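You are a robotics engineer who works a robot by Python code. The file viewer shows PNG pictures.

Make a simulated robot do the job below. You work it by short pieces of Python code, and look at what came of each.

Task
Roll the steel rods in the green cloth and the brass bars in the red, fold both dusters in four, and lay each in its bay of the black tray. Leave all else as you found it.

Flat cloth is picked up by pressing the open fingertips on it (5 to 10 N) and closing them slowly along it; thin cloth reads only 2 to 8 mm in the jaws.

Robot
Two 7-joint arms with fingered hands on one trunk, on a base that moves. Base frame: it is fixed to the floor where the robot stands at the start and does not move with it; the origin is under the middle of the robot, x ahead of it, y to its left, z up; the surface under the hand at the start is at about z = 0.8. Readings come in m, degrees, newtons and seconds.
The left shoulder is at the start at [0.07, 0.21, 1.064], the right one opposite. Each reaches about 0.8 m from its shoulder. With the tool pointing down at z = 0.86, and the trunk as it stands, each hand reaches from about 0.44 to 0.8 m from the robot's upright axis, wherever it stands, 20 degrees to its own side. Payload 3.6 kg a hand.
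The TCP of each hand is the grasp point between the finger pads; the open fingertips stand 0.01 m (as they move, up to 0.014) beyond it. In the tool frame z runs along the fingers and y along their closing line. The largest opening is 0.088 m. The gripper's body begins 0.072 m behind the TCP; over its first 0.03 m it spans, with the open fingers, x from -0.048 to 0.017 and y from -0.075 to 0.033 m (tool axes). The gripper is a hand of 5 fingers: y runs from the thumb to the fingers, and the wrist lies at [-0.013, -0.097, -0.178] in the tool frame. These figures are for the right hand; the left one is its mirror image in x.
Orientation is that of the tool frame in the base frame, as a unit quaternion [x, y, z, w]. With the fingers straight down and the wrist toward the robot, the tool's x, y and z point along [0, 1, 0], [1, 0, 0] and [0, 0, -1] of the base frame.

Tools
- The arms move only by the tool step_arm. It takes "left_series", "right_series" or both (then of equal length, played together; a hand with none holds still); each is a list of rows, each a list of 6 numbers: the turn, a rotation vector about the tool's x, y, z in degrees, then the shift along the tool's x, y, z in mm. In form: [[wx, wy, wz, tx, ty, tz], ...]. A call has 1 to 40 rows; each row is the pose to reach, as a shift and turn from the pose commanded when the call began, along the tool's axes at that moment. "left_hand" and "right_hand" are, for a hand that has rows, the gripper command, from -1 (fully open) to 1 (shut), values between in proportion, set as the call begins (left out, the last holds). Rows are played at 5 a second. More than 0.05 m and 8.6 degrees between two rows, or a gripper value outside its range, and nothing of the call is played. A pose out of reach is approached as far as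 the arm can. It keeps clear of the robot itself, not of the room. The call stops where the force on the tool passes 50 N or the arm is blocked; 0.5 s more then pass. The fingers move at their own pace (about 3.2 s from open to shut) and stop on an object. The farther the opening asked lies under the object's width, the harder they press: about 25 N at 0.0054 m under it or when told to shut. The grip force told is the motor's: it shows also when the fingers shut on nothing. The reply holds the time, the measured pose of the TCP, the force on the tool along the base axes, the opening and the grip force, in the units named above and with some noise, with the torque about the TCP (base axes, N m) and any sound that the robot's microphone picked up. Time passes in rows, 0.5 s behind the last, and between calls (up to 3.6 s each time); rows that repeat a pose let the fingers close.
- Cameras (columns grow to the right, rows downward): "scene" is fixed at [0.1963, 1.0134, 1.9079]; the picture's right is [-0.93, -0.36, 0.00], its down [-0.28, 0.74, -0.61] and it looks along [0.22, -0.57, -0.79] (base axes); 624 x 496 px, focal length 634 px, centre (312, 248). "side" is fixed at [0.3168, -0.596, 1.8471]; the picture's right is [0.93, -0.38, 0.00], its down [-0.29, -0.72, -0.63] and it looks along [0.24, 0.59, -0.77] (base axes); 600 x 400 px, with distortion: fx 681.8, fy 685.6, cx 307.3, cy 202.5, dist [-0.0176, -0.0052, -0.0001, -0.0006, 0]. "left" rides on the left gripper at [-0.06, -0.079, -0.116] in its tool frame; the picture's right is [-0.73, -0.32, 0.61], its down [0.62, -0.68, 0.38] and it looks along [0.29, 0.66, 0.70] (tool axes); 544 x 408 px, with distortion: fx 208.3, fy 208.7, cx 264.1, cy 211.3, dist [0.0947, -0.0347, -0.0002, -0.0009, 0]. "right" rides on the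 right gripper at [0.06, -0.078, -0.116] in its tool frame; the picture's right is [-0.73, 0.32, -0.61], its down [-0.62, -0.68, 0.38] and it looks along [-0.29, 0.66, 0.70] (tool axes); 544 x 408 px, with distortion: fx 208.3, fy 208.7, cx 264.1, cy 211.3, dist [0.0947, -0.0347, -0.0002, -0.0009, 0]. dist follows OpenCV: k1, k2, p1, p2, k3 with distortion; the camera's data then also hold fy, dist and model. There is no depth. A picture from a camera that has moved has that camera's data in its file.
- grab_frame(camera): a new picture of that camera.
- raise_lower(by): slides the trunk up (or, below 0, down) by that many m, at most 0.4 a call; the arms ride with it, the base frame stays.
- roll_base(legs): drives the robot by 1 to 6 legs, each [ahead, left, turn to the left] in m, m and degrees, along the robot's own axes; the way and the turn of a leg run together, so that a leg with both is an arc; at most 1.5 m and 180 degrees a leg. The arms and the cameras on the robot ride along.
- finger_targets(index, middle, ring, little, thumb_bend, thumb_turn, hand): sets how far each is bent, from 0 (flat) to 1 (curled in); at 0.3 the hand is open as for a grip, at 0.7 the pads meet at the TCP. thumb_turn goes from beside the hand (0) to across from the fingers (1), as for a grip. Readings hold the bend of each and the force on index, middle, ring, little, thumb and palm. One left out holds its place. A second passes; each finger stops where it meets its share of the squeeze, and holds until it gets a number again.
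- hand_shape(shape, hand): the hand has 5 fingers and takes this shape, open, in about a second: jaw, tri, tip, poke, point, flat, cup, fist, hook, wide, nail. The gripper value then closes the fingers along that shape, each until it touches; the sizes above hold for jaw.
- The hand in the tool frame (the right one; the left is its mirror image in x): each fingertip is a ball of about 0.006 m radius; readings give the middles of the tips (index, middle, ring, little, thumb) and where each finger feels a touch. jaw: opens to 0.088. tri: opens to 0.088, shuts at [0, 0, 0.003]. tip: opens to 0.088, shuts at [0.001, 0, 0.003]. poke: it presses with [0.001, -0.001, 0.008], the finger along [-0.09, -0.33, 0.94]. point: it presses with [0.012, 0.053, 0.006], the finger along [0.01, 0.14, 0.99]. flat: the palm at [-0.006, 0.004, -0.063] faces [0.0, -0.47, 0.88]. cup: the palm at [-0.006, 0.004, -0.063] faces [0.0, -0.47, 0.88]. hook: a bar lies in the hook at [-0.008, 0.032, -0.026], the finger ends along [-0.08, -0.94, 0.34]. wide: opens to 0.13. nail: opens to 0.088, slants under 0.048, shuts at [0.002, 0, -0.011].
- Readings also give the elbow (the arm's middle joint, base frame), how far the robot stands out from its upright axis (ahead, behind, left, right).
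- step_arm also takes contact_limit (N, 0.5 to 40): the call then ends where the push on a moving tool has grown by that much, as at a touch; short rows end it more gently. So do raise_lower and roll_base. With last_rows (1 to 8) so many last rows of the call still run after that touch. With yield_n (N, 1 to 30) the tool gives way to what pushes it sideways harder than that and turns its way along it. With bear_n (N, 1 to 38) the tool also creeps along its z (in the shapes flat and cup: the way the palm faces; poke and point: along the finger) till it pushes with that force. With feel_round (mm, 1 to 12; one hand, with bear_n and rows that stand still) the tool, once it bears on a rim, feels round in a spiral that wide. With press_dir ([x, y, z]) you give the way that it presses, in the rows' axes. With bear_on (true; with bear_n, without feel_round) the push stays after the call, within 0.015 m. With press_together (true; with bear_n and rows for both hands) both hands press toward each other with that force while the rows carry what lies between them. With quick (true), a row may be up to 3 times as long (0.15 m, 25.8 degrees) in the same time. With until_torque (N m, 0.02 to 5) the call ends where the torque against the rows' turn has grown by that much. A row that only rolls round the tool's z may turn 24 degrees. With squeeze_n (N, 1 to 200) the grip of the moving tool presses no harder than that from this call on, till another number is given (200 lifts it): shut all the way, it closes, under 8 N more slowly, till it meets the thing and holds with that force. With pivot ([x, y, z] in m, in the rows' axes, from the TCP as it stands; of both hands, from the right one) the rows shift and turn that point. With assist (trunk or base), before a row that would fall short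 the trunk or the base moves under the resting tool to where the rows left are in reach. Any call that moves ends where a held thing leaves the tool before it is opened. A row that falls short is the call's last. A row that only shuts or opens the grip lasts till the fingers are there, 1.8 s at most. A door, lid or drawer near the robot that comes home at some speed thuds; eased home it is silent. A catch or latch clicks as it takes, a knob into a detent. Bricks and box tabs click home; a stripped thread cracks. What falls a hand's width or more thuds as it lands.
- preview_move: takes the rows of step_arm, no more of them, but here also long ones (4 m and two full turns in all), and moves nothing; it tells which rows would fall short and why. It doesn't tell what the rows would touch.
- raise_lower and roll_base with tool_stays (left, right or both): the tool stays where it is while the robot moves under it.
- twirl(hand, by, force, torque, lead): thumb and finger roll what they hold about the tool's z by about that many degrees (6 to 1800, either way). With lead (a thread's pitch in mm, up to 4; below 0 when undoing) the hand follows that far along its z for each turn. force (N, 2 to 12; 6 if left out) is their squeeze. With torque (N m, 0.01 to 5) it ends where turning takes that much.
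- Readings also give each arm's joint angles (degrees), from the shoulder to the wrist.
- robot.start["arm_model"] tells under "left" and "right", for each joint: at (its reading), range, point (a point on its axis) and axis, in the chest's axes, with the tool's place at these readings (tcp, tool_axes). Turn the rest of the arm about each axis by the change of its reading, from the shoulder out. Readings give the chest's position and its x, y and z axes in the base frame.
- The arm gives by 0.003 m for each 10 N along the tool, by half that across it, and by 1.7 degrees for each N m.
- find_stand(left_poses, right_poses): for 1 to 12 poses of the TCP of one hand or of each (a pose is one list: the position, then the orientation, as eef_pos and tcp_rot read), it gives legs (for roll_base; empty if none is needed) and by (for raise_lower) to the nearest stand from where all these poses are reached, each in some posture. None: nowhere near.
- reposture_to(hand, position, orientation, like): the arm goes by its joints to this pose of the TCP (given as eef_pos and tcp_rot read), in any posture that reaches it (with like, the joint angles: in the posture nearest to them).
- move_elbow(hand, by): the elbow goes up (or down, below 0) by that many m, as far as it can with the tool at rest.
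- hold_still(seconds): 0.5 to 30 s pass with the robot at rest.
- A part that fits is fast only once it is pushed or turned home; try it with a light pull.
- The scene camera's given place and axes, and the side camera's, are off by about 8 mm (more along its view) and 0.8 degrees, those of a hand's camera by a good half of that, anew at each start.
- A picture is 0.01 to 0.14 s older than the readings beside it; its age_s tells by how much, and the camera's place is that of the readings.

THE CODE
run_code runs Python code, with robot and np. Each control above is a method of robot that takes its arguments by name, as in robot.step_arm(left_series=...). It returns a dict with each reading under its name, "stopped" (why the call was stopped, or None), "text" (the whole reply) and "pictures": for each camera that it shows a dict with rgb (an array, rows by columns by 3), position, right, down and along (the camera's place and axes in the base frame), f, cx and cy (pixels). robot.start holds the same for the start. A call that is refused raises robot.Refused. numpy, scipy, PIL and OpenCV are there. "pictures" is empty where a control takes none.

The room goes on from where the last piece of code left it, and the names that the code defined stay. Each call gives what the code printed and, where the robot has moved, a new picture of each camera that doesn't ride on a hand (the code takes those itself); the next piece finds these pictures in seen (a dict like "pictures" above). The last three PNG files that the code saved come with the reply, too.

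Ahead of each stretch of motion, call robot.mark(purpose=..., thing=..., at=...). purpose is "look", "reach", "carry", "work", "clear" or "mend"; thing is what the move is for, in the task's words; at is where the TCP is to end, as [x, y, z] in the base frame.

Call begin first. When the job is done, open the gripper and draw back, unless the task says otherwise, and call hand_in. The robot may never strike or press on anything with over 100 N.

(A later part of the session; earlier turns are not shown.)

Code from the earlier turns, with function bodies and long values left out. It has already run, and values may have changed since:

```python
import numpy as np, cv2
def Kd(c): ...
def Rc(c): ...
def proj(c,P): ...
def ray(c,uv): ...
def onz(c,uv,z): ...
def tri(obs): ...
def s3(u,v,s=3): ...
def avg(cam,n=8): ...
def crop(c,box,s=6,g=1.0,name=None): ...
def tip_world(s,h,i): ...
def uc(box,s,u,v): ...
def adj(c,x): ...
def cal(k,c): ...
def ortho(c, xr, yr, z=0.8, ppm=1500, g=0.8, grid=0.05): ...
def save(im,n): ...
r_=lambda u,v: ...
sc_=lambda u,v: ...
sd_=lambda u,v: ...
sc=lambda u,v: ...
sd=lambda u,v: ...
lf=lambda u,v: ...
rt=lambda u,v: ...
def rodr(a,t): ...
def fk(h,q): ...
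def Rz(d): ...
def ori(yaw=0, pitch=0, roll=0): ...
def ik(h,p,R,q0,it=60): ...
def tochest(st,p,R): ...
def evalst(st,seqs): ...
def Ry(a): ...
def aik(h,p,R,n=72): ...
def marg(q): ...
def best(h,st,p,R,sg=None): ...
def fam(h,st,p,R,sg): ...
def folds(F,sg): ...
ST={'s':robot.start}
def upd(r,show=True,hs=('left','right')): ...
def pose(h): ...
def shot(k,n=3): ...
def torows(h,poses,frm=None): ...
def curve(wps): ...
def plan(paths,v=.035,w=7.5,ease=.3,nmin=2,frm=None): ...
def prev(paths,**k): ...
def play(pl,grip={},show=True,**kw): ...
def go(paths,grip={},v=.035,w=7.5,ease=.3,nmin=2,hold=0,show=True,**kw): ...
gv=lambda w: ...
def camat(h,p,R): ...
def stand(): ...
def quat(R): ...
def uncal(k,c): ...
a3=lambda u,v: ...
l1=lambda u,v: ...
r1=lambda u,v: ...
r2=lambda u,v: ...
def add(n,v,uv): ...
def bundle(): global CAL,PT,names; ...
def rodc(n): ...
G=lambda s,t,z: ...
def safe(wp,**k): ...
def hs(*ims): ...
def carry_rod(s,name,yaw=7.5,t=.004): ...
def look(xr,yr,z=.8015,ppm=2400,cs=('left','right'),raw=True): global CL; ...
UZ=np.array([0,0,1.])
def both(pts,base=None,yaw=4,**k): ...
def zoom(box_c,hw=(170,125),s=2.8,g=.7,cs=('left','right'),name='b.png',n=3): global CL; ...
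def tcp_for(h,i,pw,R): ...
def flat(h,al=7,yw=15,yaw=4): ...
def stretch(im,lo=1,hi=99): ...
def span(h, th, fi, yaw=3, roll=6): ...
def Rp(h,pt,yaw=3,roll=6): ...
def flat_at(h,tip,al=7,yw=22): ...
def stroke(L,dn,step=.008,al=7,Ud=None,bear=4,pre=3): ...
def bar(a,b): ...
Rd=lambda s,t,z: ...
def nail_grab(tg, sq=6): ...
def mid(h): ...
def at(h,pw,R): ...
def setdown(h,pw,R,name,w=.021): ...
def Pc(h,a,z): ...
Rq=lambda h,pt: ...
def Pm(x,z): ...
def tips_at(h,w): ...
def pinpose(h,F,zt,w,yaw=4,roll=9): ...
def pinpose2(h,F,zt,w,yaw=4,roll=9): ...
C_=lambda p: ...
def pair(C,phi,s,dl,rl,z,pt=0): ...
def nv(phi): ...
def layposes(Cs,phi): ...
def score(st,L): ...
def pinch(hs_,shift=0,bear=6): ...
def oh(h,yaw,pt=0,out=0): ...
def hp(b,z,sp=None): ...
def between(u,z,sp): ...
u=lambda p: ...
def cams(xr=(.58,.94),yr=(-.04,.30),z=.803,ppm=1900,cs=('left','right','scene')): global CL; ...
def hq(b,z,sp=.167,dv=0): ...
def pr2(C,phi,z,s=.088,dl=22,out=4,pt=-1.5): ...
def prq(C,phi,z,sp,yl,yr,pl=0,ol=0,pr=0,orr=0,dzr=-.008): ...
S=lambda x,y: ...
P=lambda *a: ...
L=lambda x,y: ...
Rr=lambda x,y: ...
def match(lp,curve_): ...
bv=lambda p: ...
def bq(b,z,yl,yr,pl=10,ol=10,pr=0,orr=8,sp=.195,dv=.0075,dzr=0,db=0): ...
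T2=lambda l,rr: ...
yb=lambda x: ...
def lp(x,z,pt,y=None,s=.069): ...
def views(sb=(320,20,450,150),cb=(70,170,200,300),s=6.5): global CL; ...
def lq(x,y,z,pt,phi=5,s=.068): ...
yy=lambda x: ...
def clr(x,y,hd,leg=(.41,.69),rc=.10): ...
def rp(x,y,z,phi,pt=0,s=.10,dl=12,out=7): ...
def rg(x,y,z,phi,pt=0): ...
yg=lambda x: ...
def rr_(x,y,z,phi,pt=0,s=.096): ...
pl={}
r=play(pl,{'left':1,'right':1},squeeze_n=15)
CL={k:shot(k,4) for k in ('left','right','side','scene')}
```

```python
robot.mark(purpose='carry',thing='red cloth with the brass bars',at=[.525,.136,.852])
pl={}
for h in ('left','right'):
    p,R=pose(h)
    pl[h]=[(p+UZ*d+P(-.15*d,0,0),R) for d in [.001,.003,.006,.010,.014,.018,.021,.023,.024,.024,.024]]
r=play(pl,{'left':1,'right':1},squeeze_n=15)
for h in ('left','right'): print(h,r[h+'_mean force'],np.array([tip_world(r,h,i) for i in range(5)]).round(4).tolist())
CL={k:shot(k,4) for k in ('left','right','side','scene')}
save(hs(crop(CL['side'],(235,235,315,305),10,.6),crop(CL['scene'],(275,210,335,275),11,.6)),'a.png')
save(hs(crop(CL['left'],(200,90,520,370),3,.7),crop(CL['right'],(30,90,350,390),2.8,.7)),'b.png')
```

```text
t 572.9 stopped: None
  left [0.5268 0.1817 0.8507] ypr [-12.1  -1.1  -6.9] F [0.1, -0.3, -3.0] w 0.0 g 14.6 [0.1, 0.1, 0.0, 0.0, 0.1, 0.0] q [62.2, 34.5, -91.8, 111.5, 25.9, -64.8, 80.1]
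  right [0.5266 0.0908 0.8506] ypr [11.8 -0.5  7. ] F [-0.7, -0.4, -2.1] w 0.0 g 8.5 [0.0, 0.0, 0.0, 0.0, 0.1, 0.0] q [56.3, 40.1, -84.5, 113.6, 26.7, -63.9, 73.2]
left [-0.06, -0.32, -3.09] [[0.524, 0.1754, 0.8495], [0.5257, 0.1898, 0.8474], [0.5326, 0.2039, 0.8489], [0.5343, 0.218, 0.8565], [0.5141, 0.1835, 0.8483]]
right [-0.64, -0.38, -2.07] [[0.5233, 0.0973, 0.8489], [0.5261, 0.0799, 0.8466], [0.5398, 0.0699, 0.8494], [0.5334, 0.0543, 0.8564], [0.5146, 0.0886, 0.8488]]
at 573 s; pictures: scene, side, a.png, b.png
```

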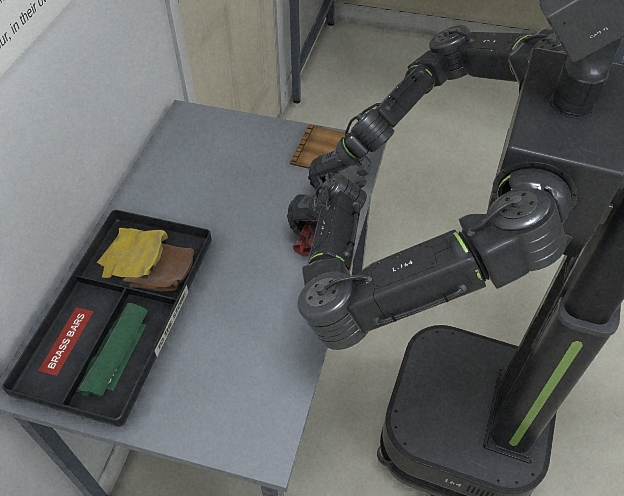

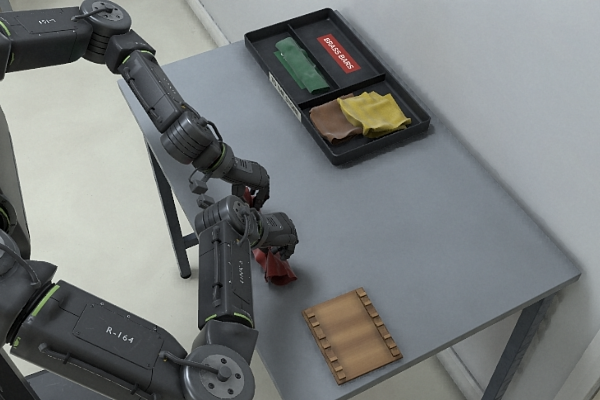

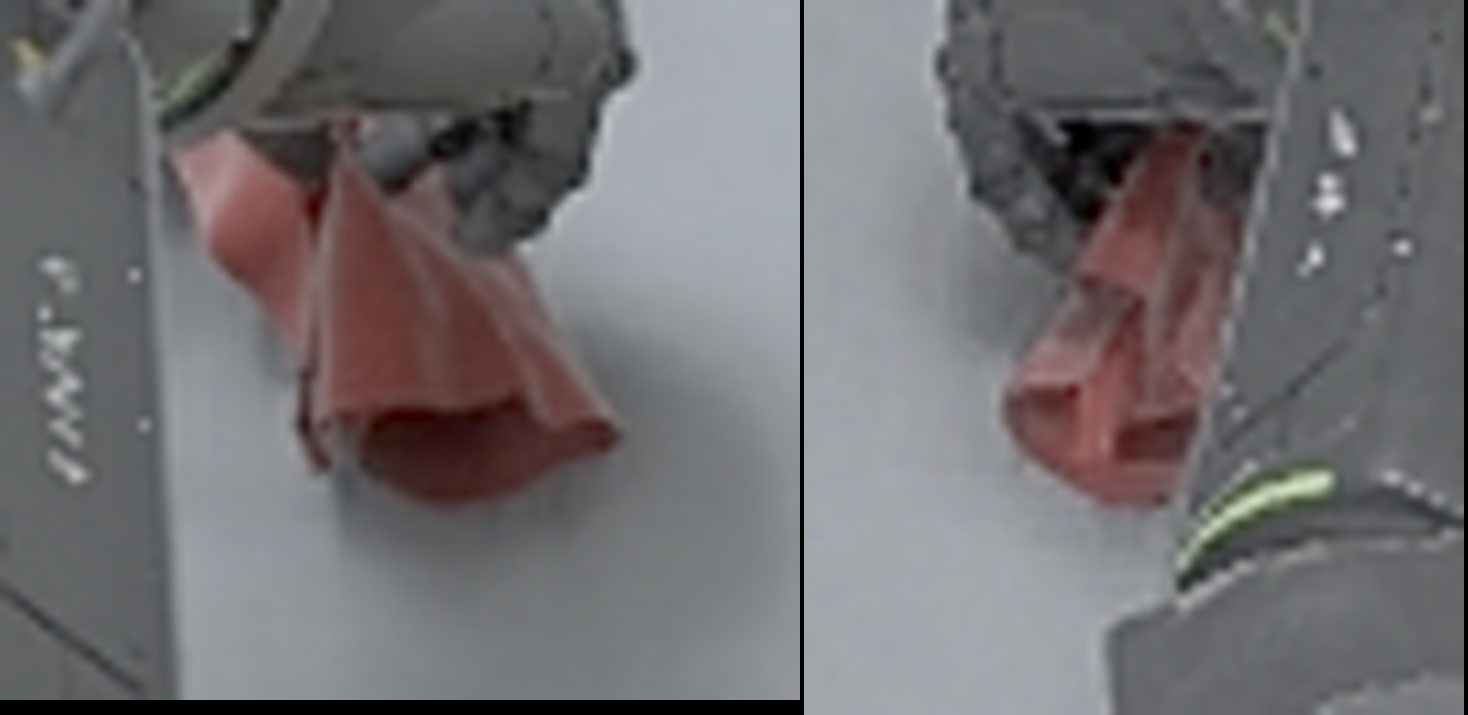

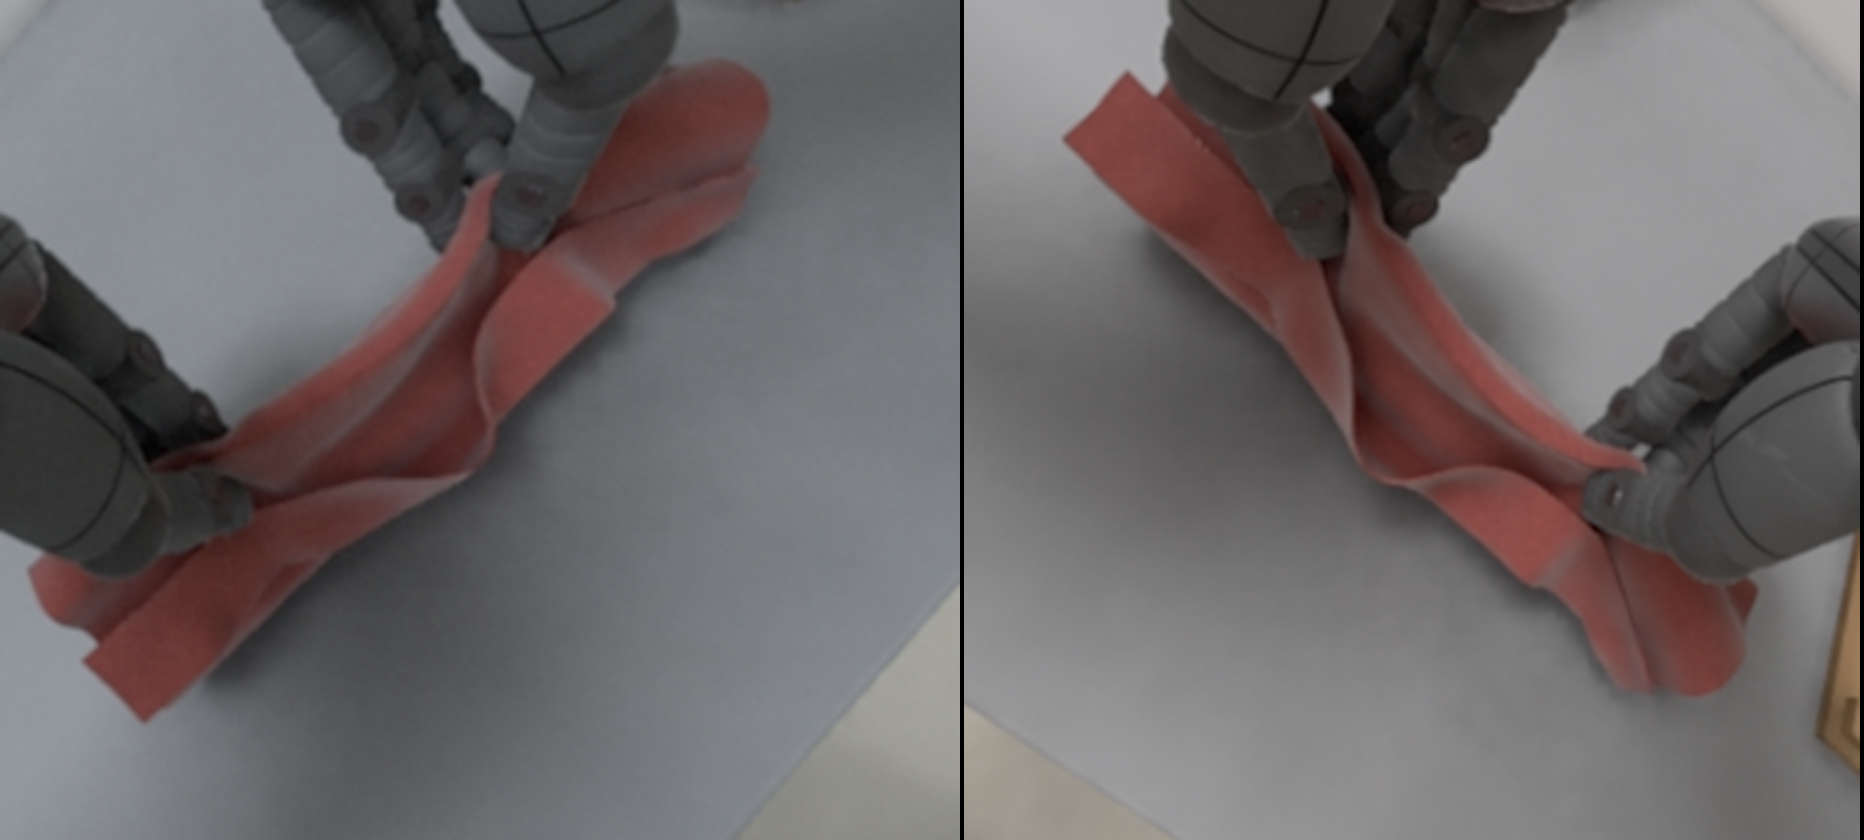

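```python
pl={}
for h in ('left','right'):
    p,R=pose(h)
    pl[h]=[(p+UZ*d,R) for d in [.002,.005,.009,.013,.016,.017,.017,.017,.017]]
r=play(pl)
for h in ('left','right'): print(h,r[h+'_mean force'],r[h+'_ft_torque'],np.array([tip_world(r,h,i) for i in range(5)]).round(4).tolist())
CL={k:shot(k,4) for k in ('left','right','side','scene')}
save(hs(crop(CL['side'],(235,230,315,300),10,.6),crop(CL['scene'],(275,205,335,270),11,.6)),'a.png')
save(hs(crop(CL['left'],(200,90,520,370),3,.7),crop(CL['right'],(30,90,350,390),2.8,.7)),'b.png')
```

```text
t 574.7 stopped: None
  left [0.5266 0.1815 0.8673] ypr [-12.1  -1.1  -6.9] F [-0.4, -0.3, -4.2] w 0.0 g 15.1 [0.0, 0.1, 0.0, 0.0, 0.0, 0.0] q [64.3, 34.9, -91.5, 113.3, 28.1, -66.2, 80.1]
  right [0.5267 0.0912 0.868 ] ypr [11.8 -0.5  7. ] F [-1.5, -0.6, -0.1] w 0.0 g 12.3 [0.1, 0.1, 0.0, 0.1, 0.0, 0.0] q [57.7, 40.5, -83.4, 115.4, 28.8, -65.9, 72.7]
left [-0.58, -0.16, -4.24] [-0.02, -0.08, -0.01] [[0.5238, 0.1752, 0.8661], [0.5251, 0.19, 0.8631], [0.5324, 0.2037, 0.8655], [0.5341, 0.2178, 0.8731], [0.5139, 0.1833, 0.8649]]
right [-1.33, -0.48, -0.31] [0.07, -0.19, -0.03] [[0.5237, 0.0964, 0.8667], [0.5253, 0.082, 0.8644], [0.5399, 0.0703, 0.8668], [0.5335, 0.0547, 0.8738], [0.5155, 0.0891, 0.8668]]
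at 575 s; pictures: scene, side, a.png, b.png
```

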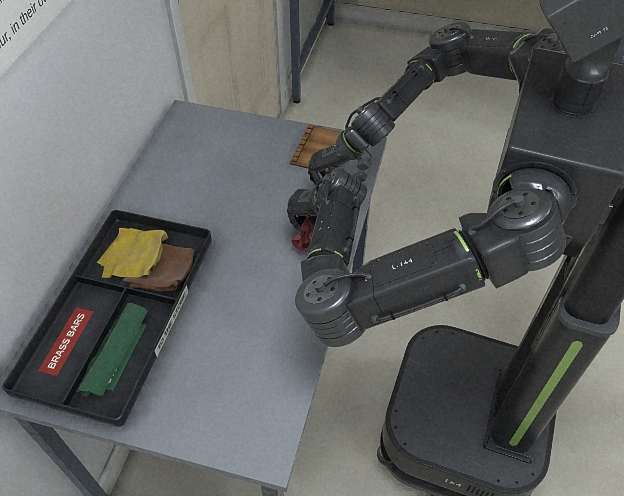

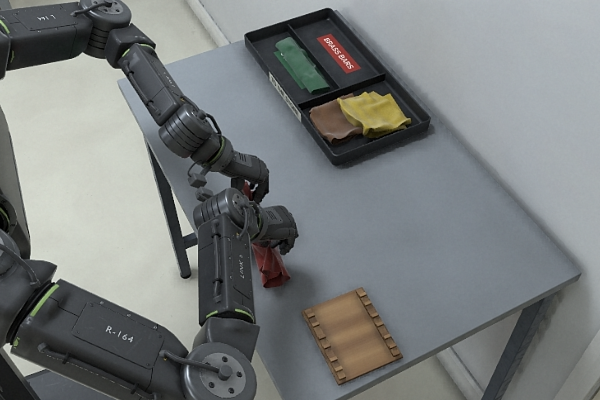

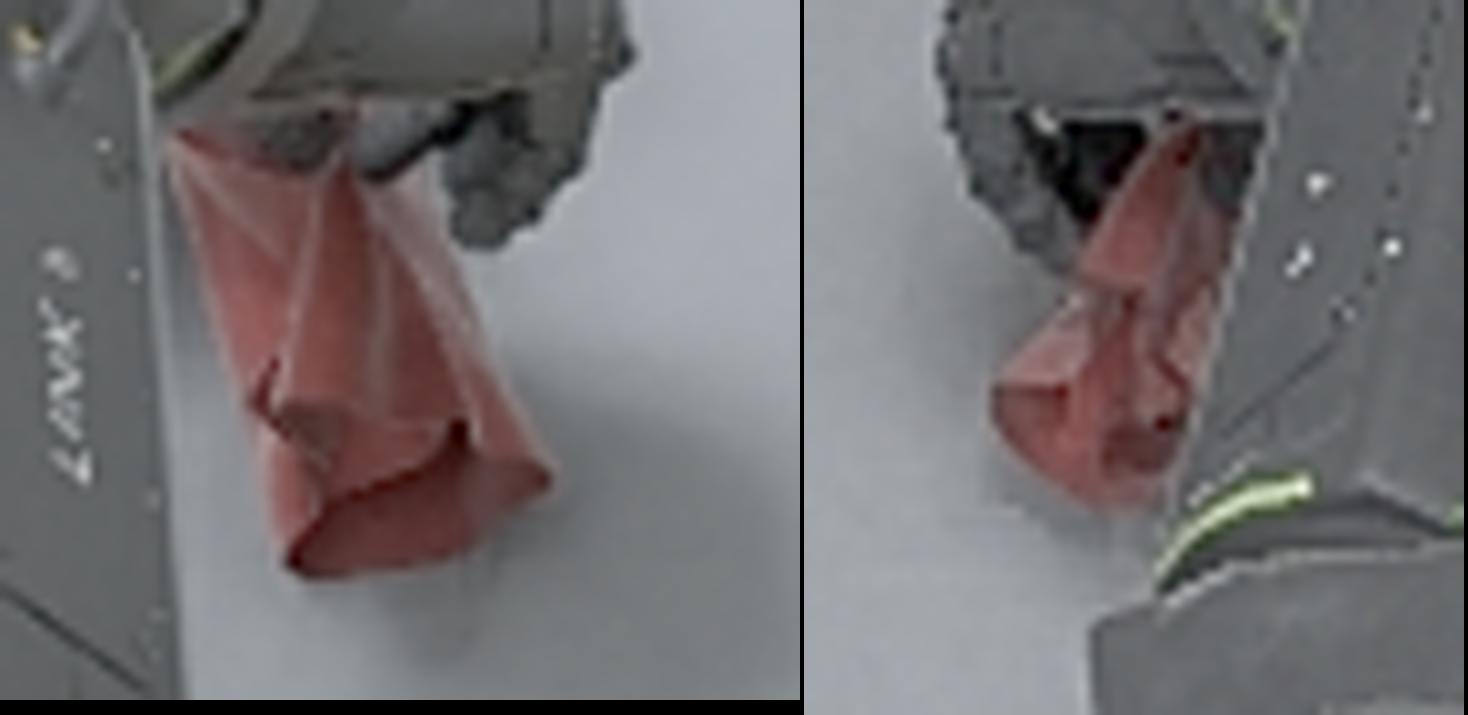

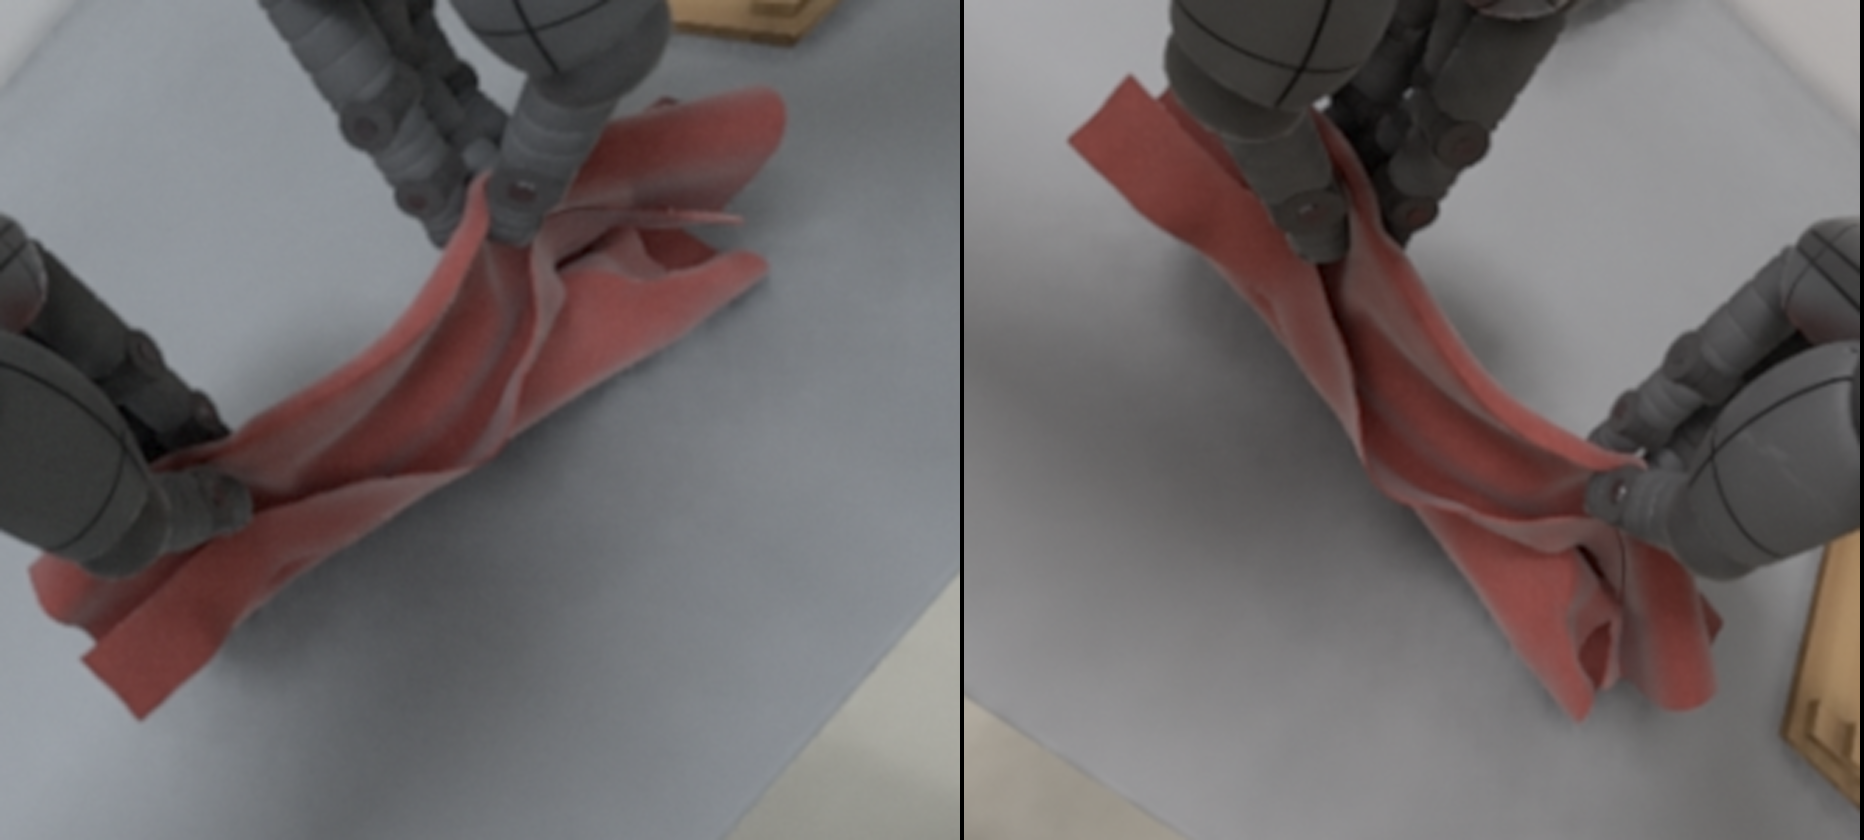

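```python
robot.mark(purpose='mend',thing='red cloth with the brass bars',at=[.546,.136,.838])
wp={}
for h in ('left','right'):
    p,R=pose(h)
    wp[h]=[(P(.528,p[1],.854),R),(P(.536,p[1],.845),R),(P(.546,p[1],.838),R)]
if safe(wp,v=.006):
    r=go(wp,v=.006,hold=2)
    for h in ('left','right'): print(h,r[h+'_mean force'],r[h+'_ft_torque'],np.array([tip_world(r,h,i) for i in range(5)]).round(4).tolist())
CL={k:shot(k,4) for k in ('left','right','side','scene')}
save(hs(crop(CL['side'],(235,230,315,300),10,.6),crop(CL['scene'],(275,205,335,270),11,.6)),'a.png')
save(hs(crop(CL['left'],(200,90,520,370),3,.7),crop(CL['right'],(30,90,350,390),2.8,.7)),'b.png')
```

```text
t 577.0 stopped: None
  left [0.5455 0.1816 0.8393] ypr [-12.1  -1.1  -6.9] F [-1.0, 0.3, -0.5] w 0.0 g 15.5 [0.0, 0.0, 0.0, 0.0, 0.0, 0.1] q [62.1, 33.0, -91.8, 106.1, 26.8, -61.2, 78.2]
  right [0.5461 0.0909 0.8385] ypr [11.8 -0.5  7. ] F [-1.6, -0.3, 0.5] w 0.0 g 11.7 [0.0, 0.1, 0.0, 0.0, 0.0, 0.0] q [55.7, 38.2, -83.8, 107.9, 27.5, -60.7, 70.6]
left [-0.82, 0.12, -0.44] [-0.05, -0.03, -0.01] [[0.5427, 0.1753, 0.8381], [0.5442, 0.1895, 0.8368], [0.5513, 0.2038, 0.8375], [0.553, 0.2179, 0.8451], [0.5328, 0.1834, 0.8369]]
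right [-1.66, -0.1, 0.4] [0.05, -0.17, -0.02] [[0.5431, 0.0961, 0.8372], [0.5447, 0.0817, 0.8349], [0.5593, 0.07, 0.8373], [0.5529, 0.0544, 0.8443], [0.5349, 0.0888, 0.8373]]
at 577 s; pictures: scene, side, a.png, b.png
```

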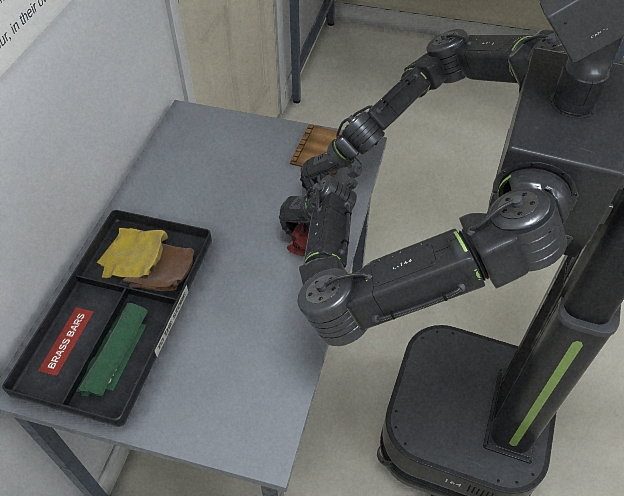

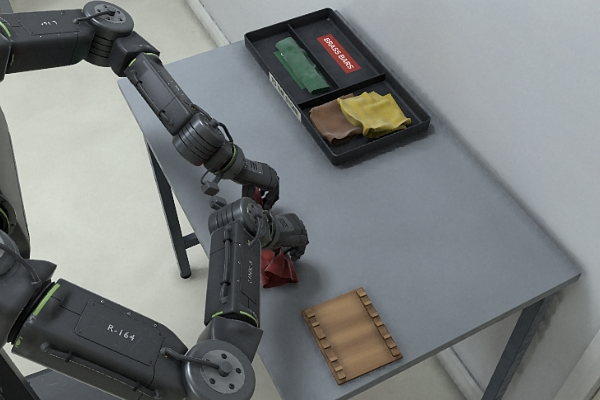

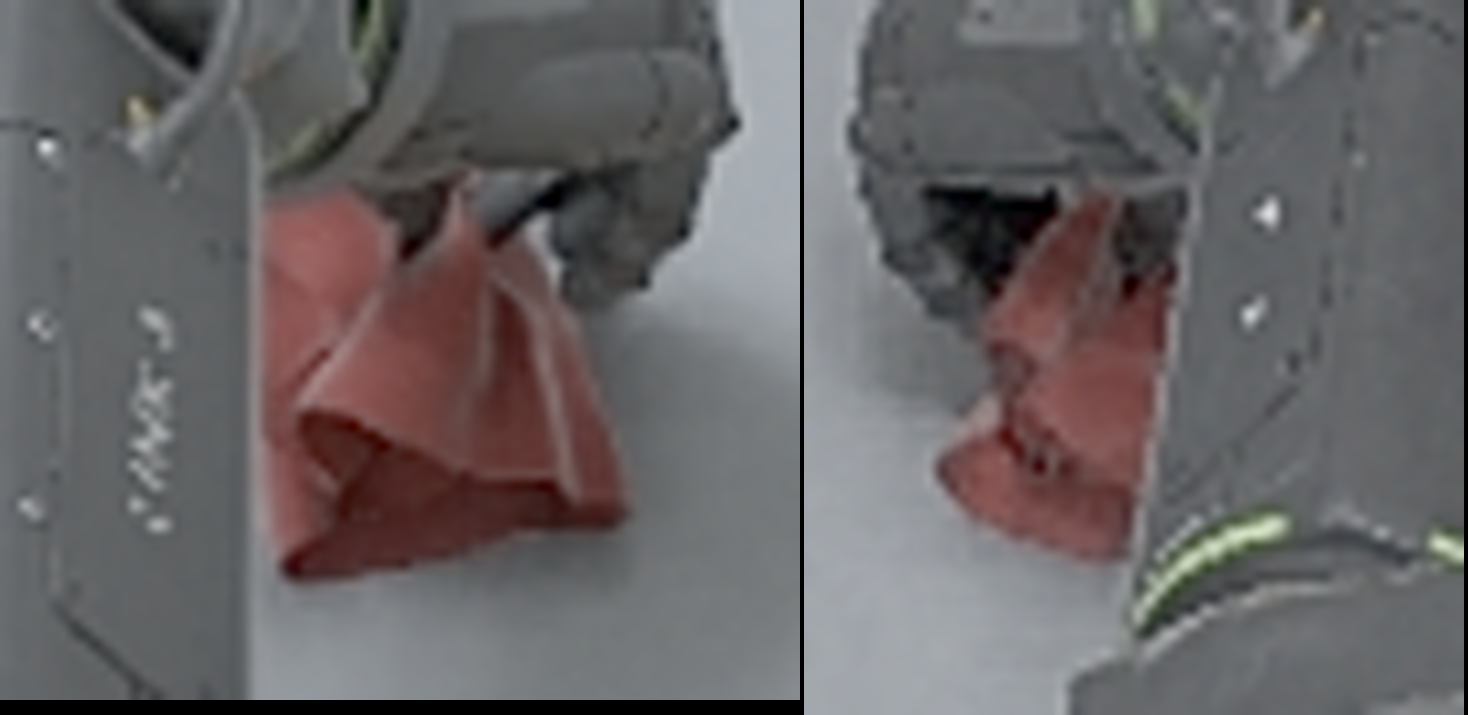

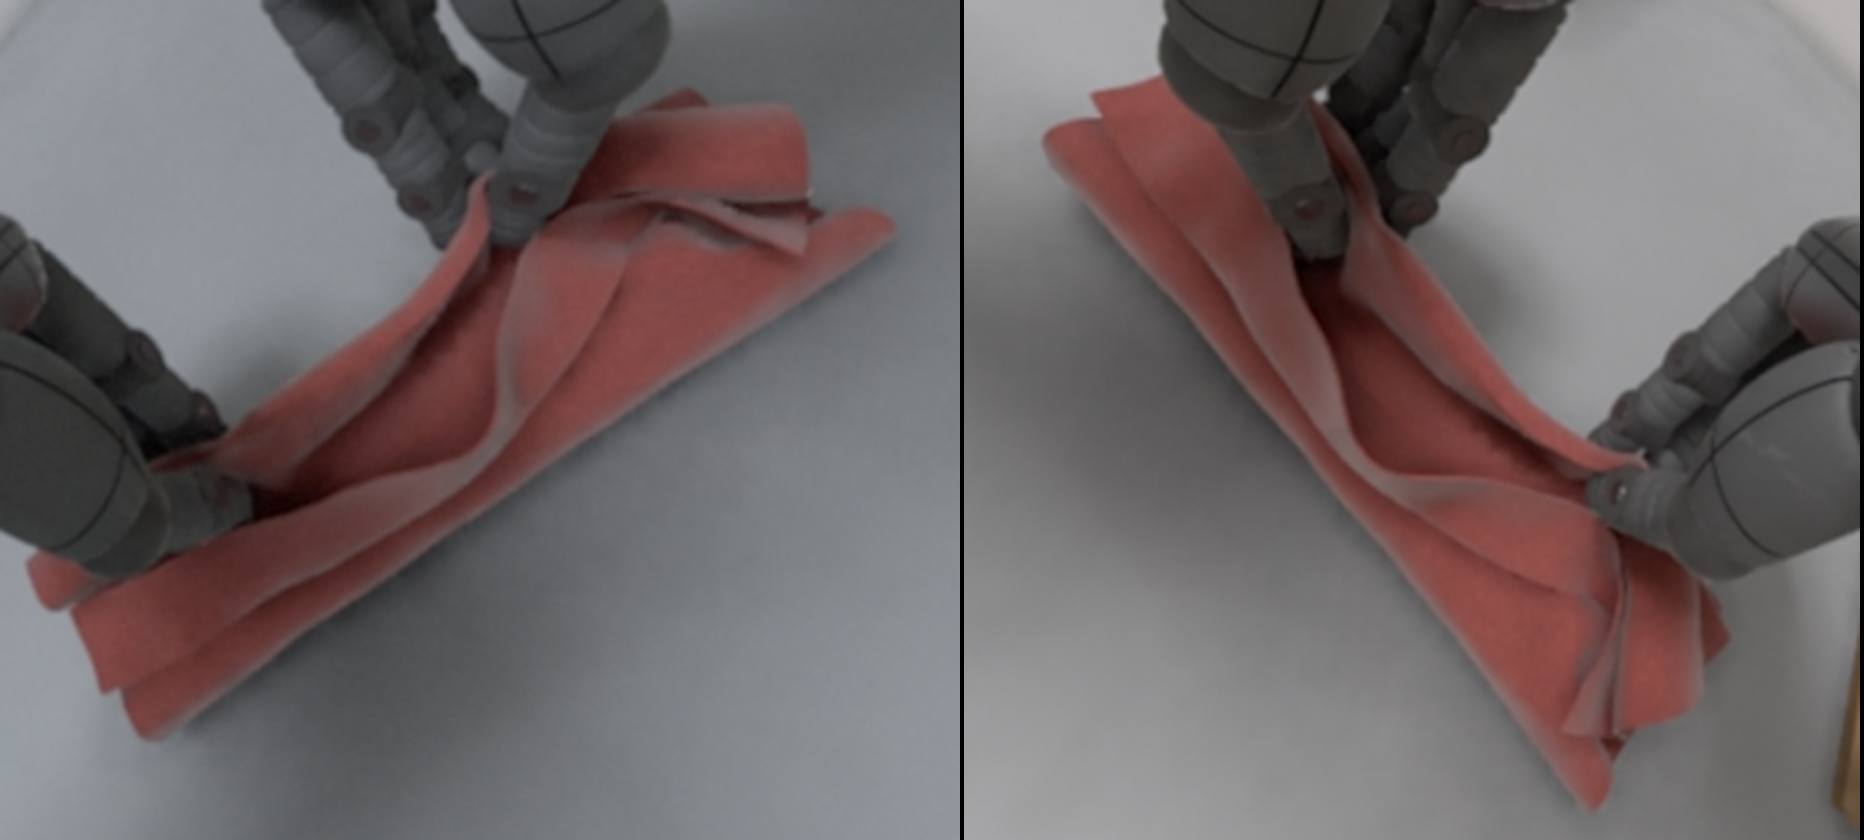

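```python
robot.mark(purpose='mend',thing='red cloth with the brass bars',at=[.525,.136,.875])
a=rr_(.546,.136,.840,0,-1,s=.091);b=rr_(.54,.136,.852,0,-1,s=.093);c=rr_(.525,.136,.875,0,-1,s=.096)
pl={h:[a[h]]*5 for h in a}
p2=plan({h:[b[h],c[h]] for h in a},v=.009,frm=a)
for h in a: pl[h]+=p2[h]
r=play(pl,{'left':gv(.04),'right':gv(.04)})
CL={k:shot(k,4) for k in ('left','right','side','scene')}
save(hs(crop(CL['side'],(235,230,315,300),10,.6),crop(CL['scene'],(275,205,335,270),11,.6)),'a.png')
save(hs(crop(CL['left'],(200,90,520,370),3,.7),crop(CL['right'],(30,90,350,390),2.8,.7)),'b.png')
```

```text
t 579.6 stopped: None
  left [0.5256 0.1839 0.8741] ypr [-12.1  -1.1  -6.9] F [-0.6, 0.3, 0.1] w 0.0398 g 0.0 [0.0, 0.0, 0.0, 0.0, 0.0, 0.1] q [65.0, 35.5, -91.3, 114.3, 28.9, -66.7, 80.0]
  right [0.525  0.0876 0.8749] ypr [11.7 -1.1  6.6] F [0.2, 0.3, -0.2] w 0.0398 g 0.1 [0.1, 0.1, 0.1, 0.1, 0.0, 0.0] q [58.1, 41.4, -83.2, 116.9, 28.7, -66.7, 72.7]
at 580 s; pictures: scene, side, a.png, b.png
```

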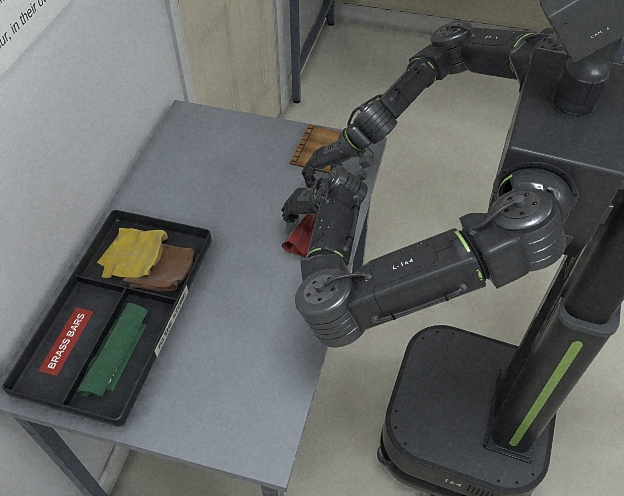

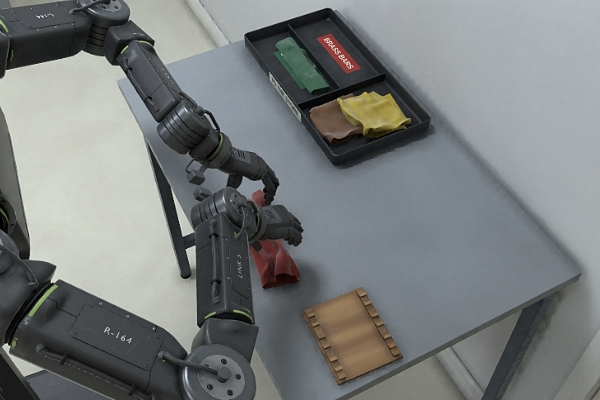

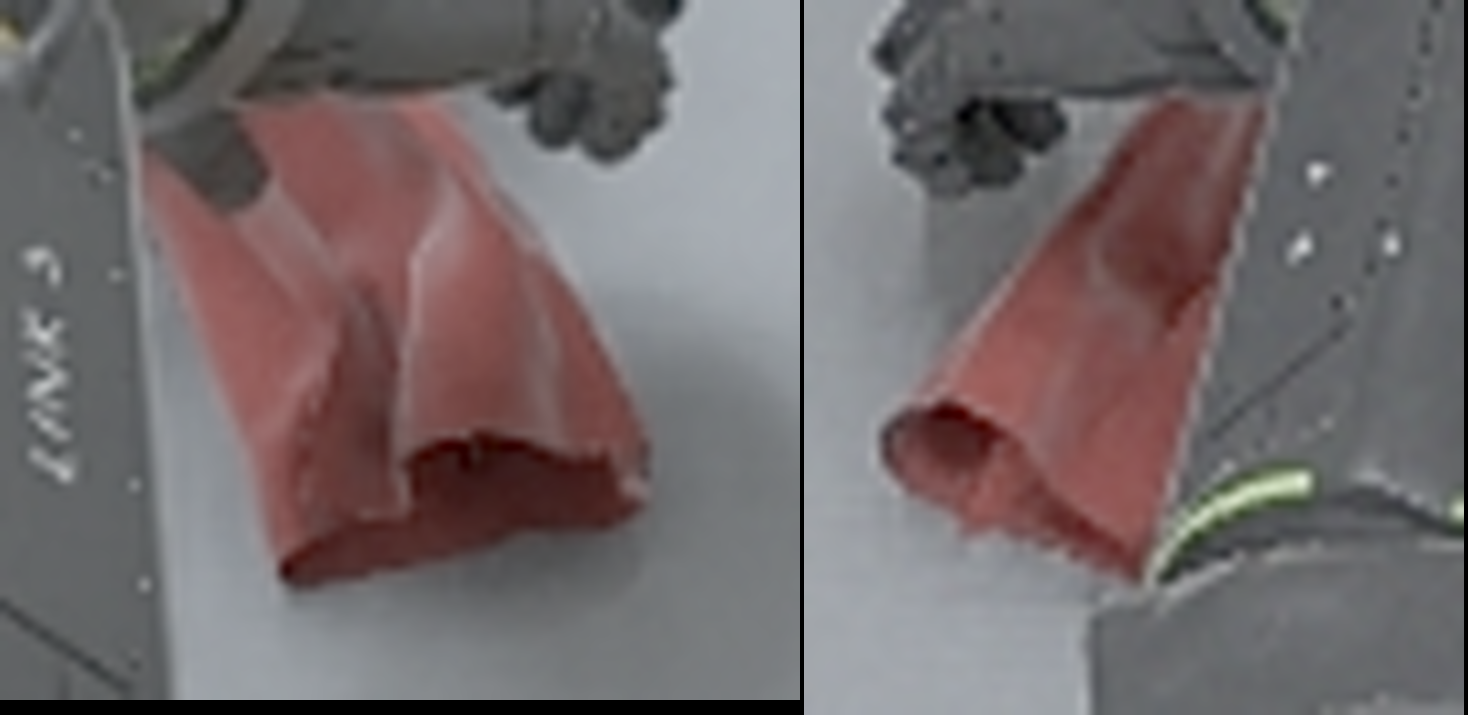

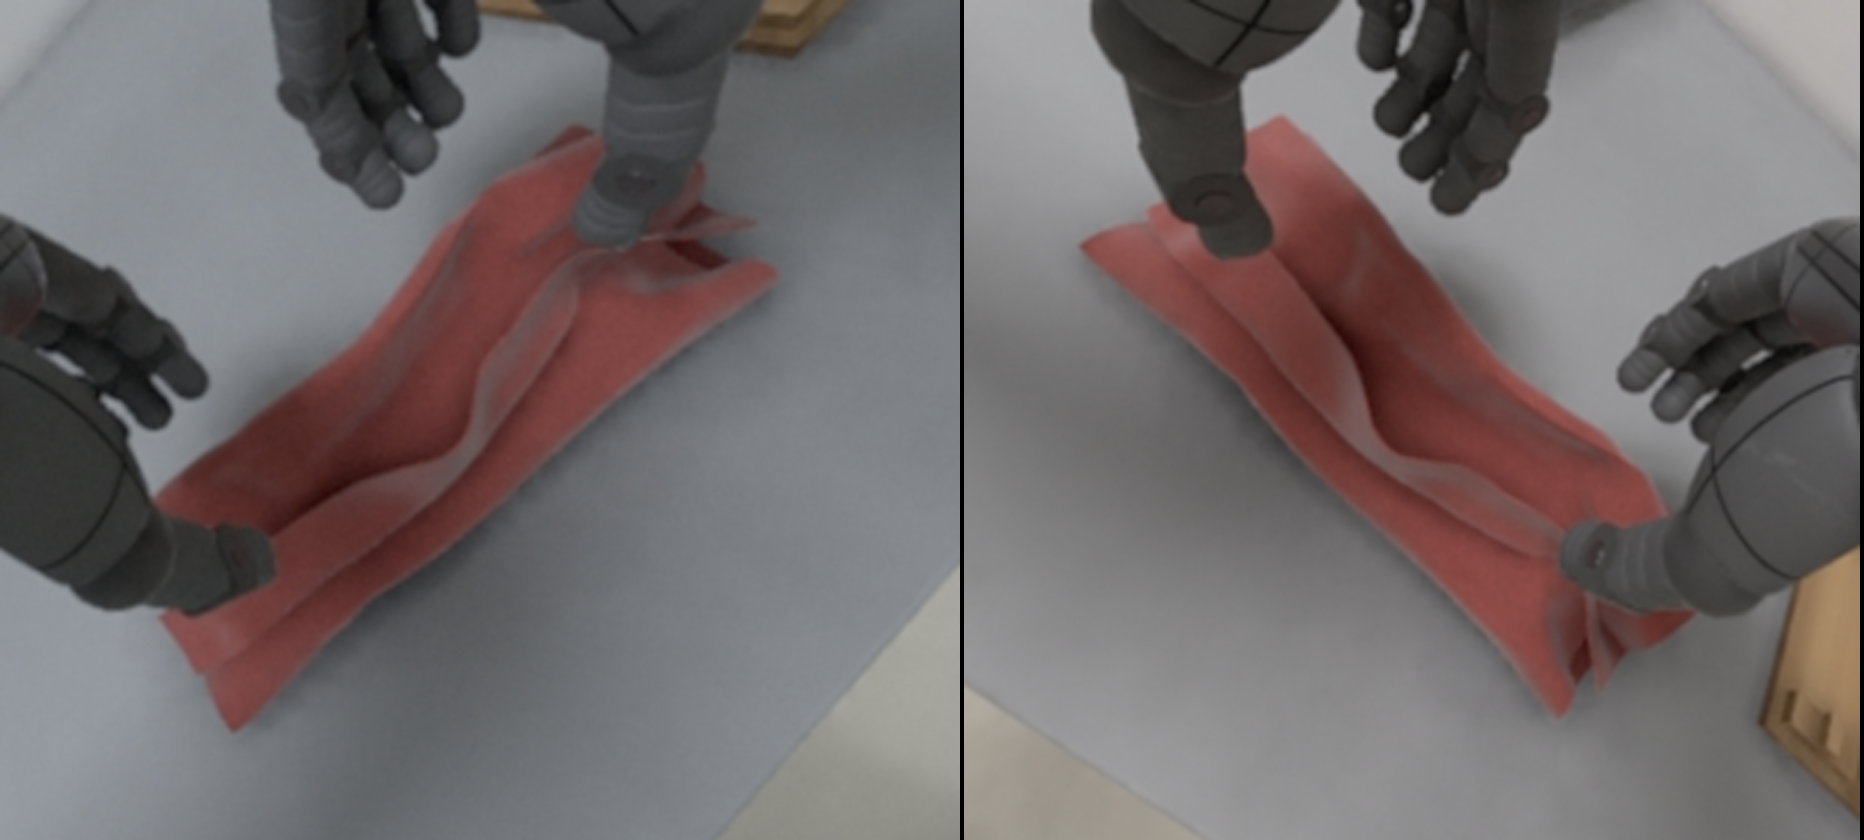

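```python
def T3(l,r_): return tri([(CL['left'],(200+l[0]/3,90+l[1]/3)),(CL['right'],(30+(r_[0]-964)/2.8,90+r_[1]/2.8))])
for n,l,r_ in [('rearL',(235,730),(1082,247)),('colL',(200,672),(1148,213)),('rearR',(776,272),(1560,715)),('colR',(755,223),(1603,687)),('ridge',(462,452),(1385,450)),('w1',(490,355),(1470,468)),('w2',(380,482),(1358,365)),('front',(485,190),(1610,440))]:
    print(n,T3(l,r_))
save(hs(*[ortho(CL[k],(.45,.59),(.01,.27),z=.82,ppm=3300,grid=.02) for k in ('left','right','side','scene')]),'a.png')
st0=robot.start['pictures'];print(st0.keys())
save(hs(*[ortho(st0[k],(.40,1.0),(-.25,.45),z=.802,ppm=1200,grid=.05) for k in ('side','scene')]),'b.png')
```

```text
rearL (array([0.5011, 0.241 , 0.7943]), [array([-0.2, -0.2]), array([-0.3,  0.2])])
colL (array([0.5183, 0.2388, 0.8027]), [array([-0.1, -0.1]), array([-0.2,  0.1])])
rearR (array([0.488 , 0.0437, 0.8119]), [array([-0.7, -0.3]), array([-0.3,  0.6])])
colR (array([0.4957, 0.0423, 0.8265]), [array([-1.5, -0.8]), array([-0.8,  1.3])])
ridge (array([0.4991, 0.1329, 0.8338]), [array([-1. , -0.8]), array([-0.9,  0.9])])
w1 (array([0.5027, 0.1134, 0.8537]), [array([-0.3, -0.2]), array([-0.3,  0.3])])
w2 (array([0.5052, 0.1536, 0.8437]), [array([-2.1, -2.3]), array([-2.6,  2.1])])
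front (array([0.5123, 0.0959, 0.8901]), [array([-0.6, -0.5]), array([-0.5,  0.6])])
dict_keys(['scene', 'right', 'left', 'side'])
at 580 s; pictures: b.png
```

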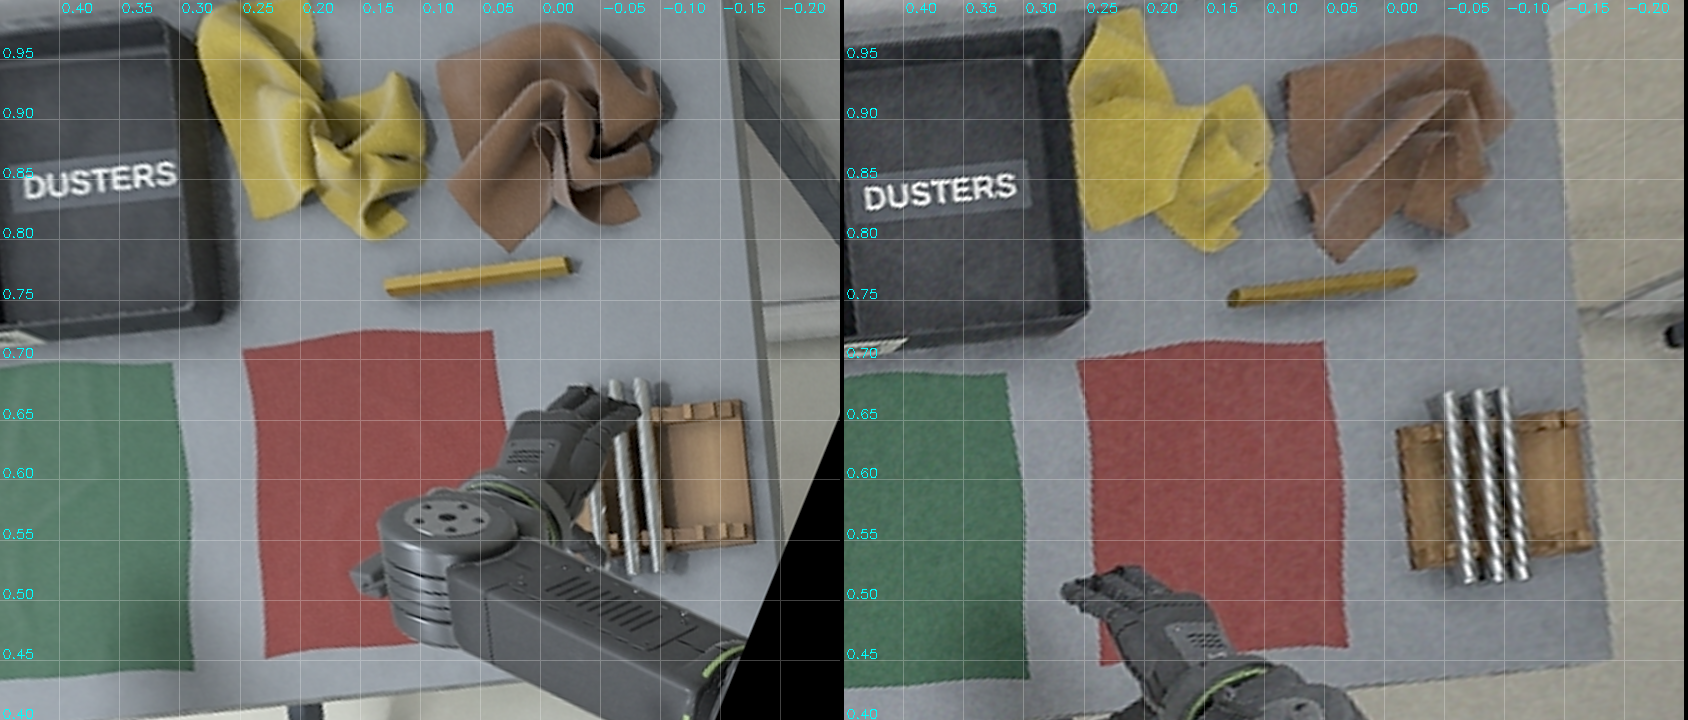

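View a.png

```text
The path a.png is not an absolute path, it should start with `/`. Maybe you meant /a.png?
```

```python
im=hs(*[ortho(CL[k],(.45,.59),(.01,.27),z=.82,ppm=3500,grid=.02) for k in ('left','right')])
save(im,'a.png')
save(hs(*[ortho(CL[k],(.45,.59),(.01,.27),z=.81,ppm=3500,grid=.02) for k in ('side','scene')]),'b.png')
```

```text
at 580 s; pictures: a.png, b.png
```

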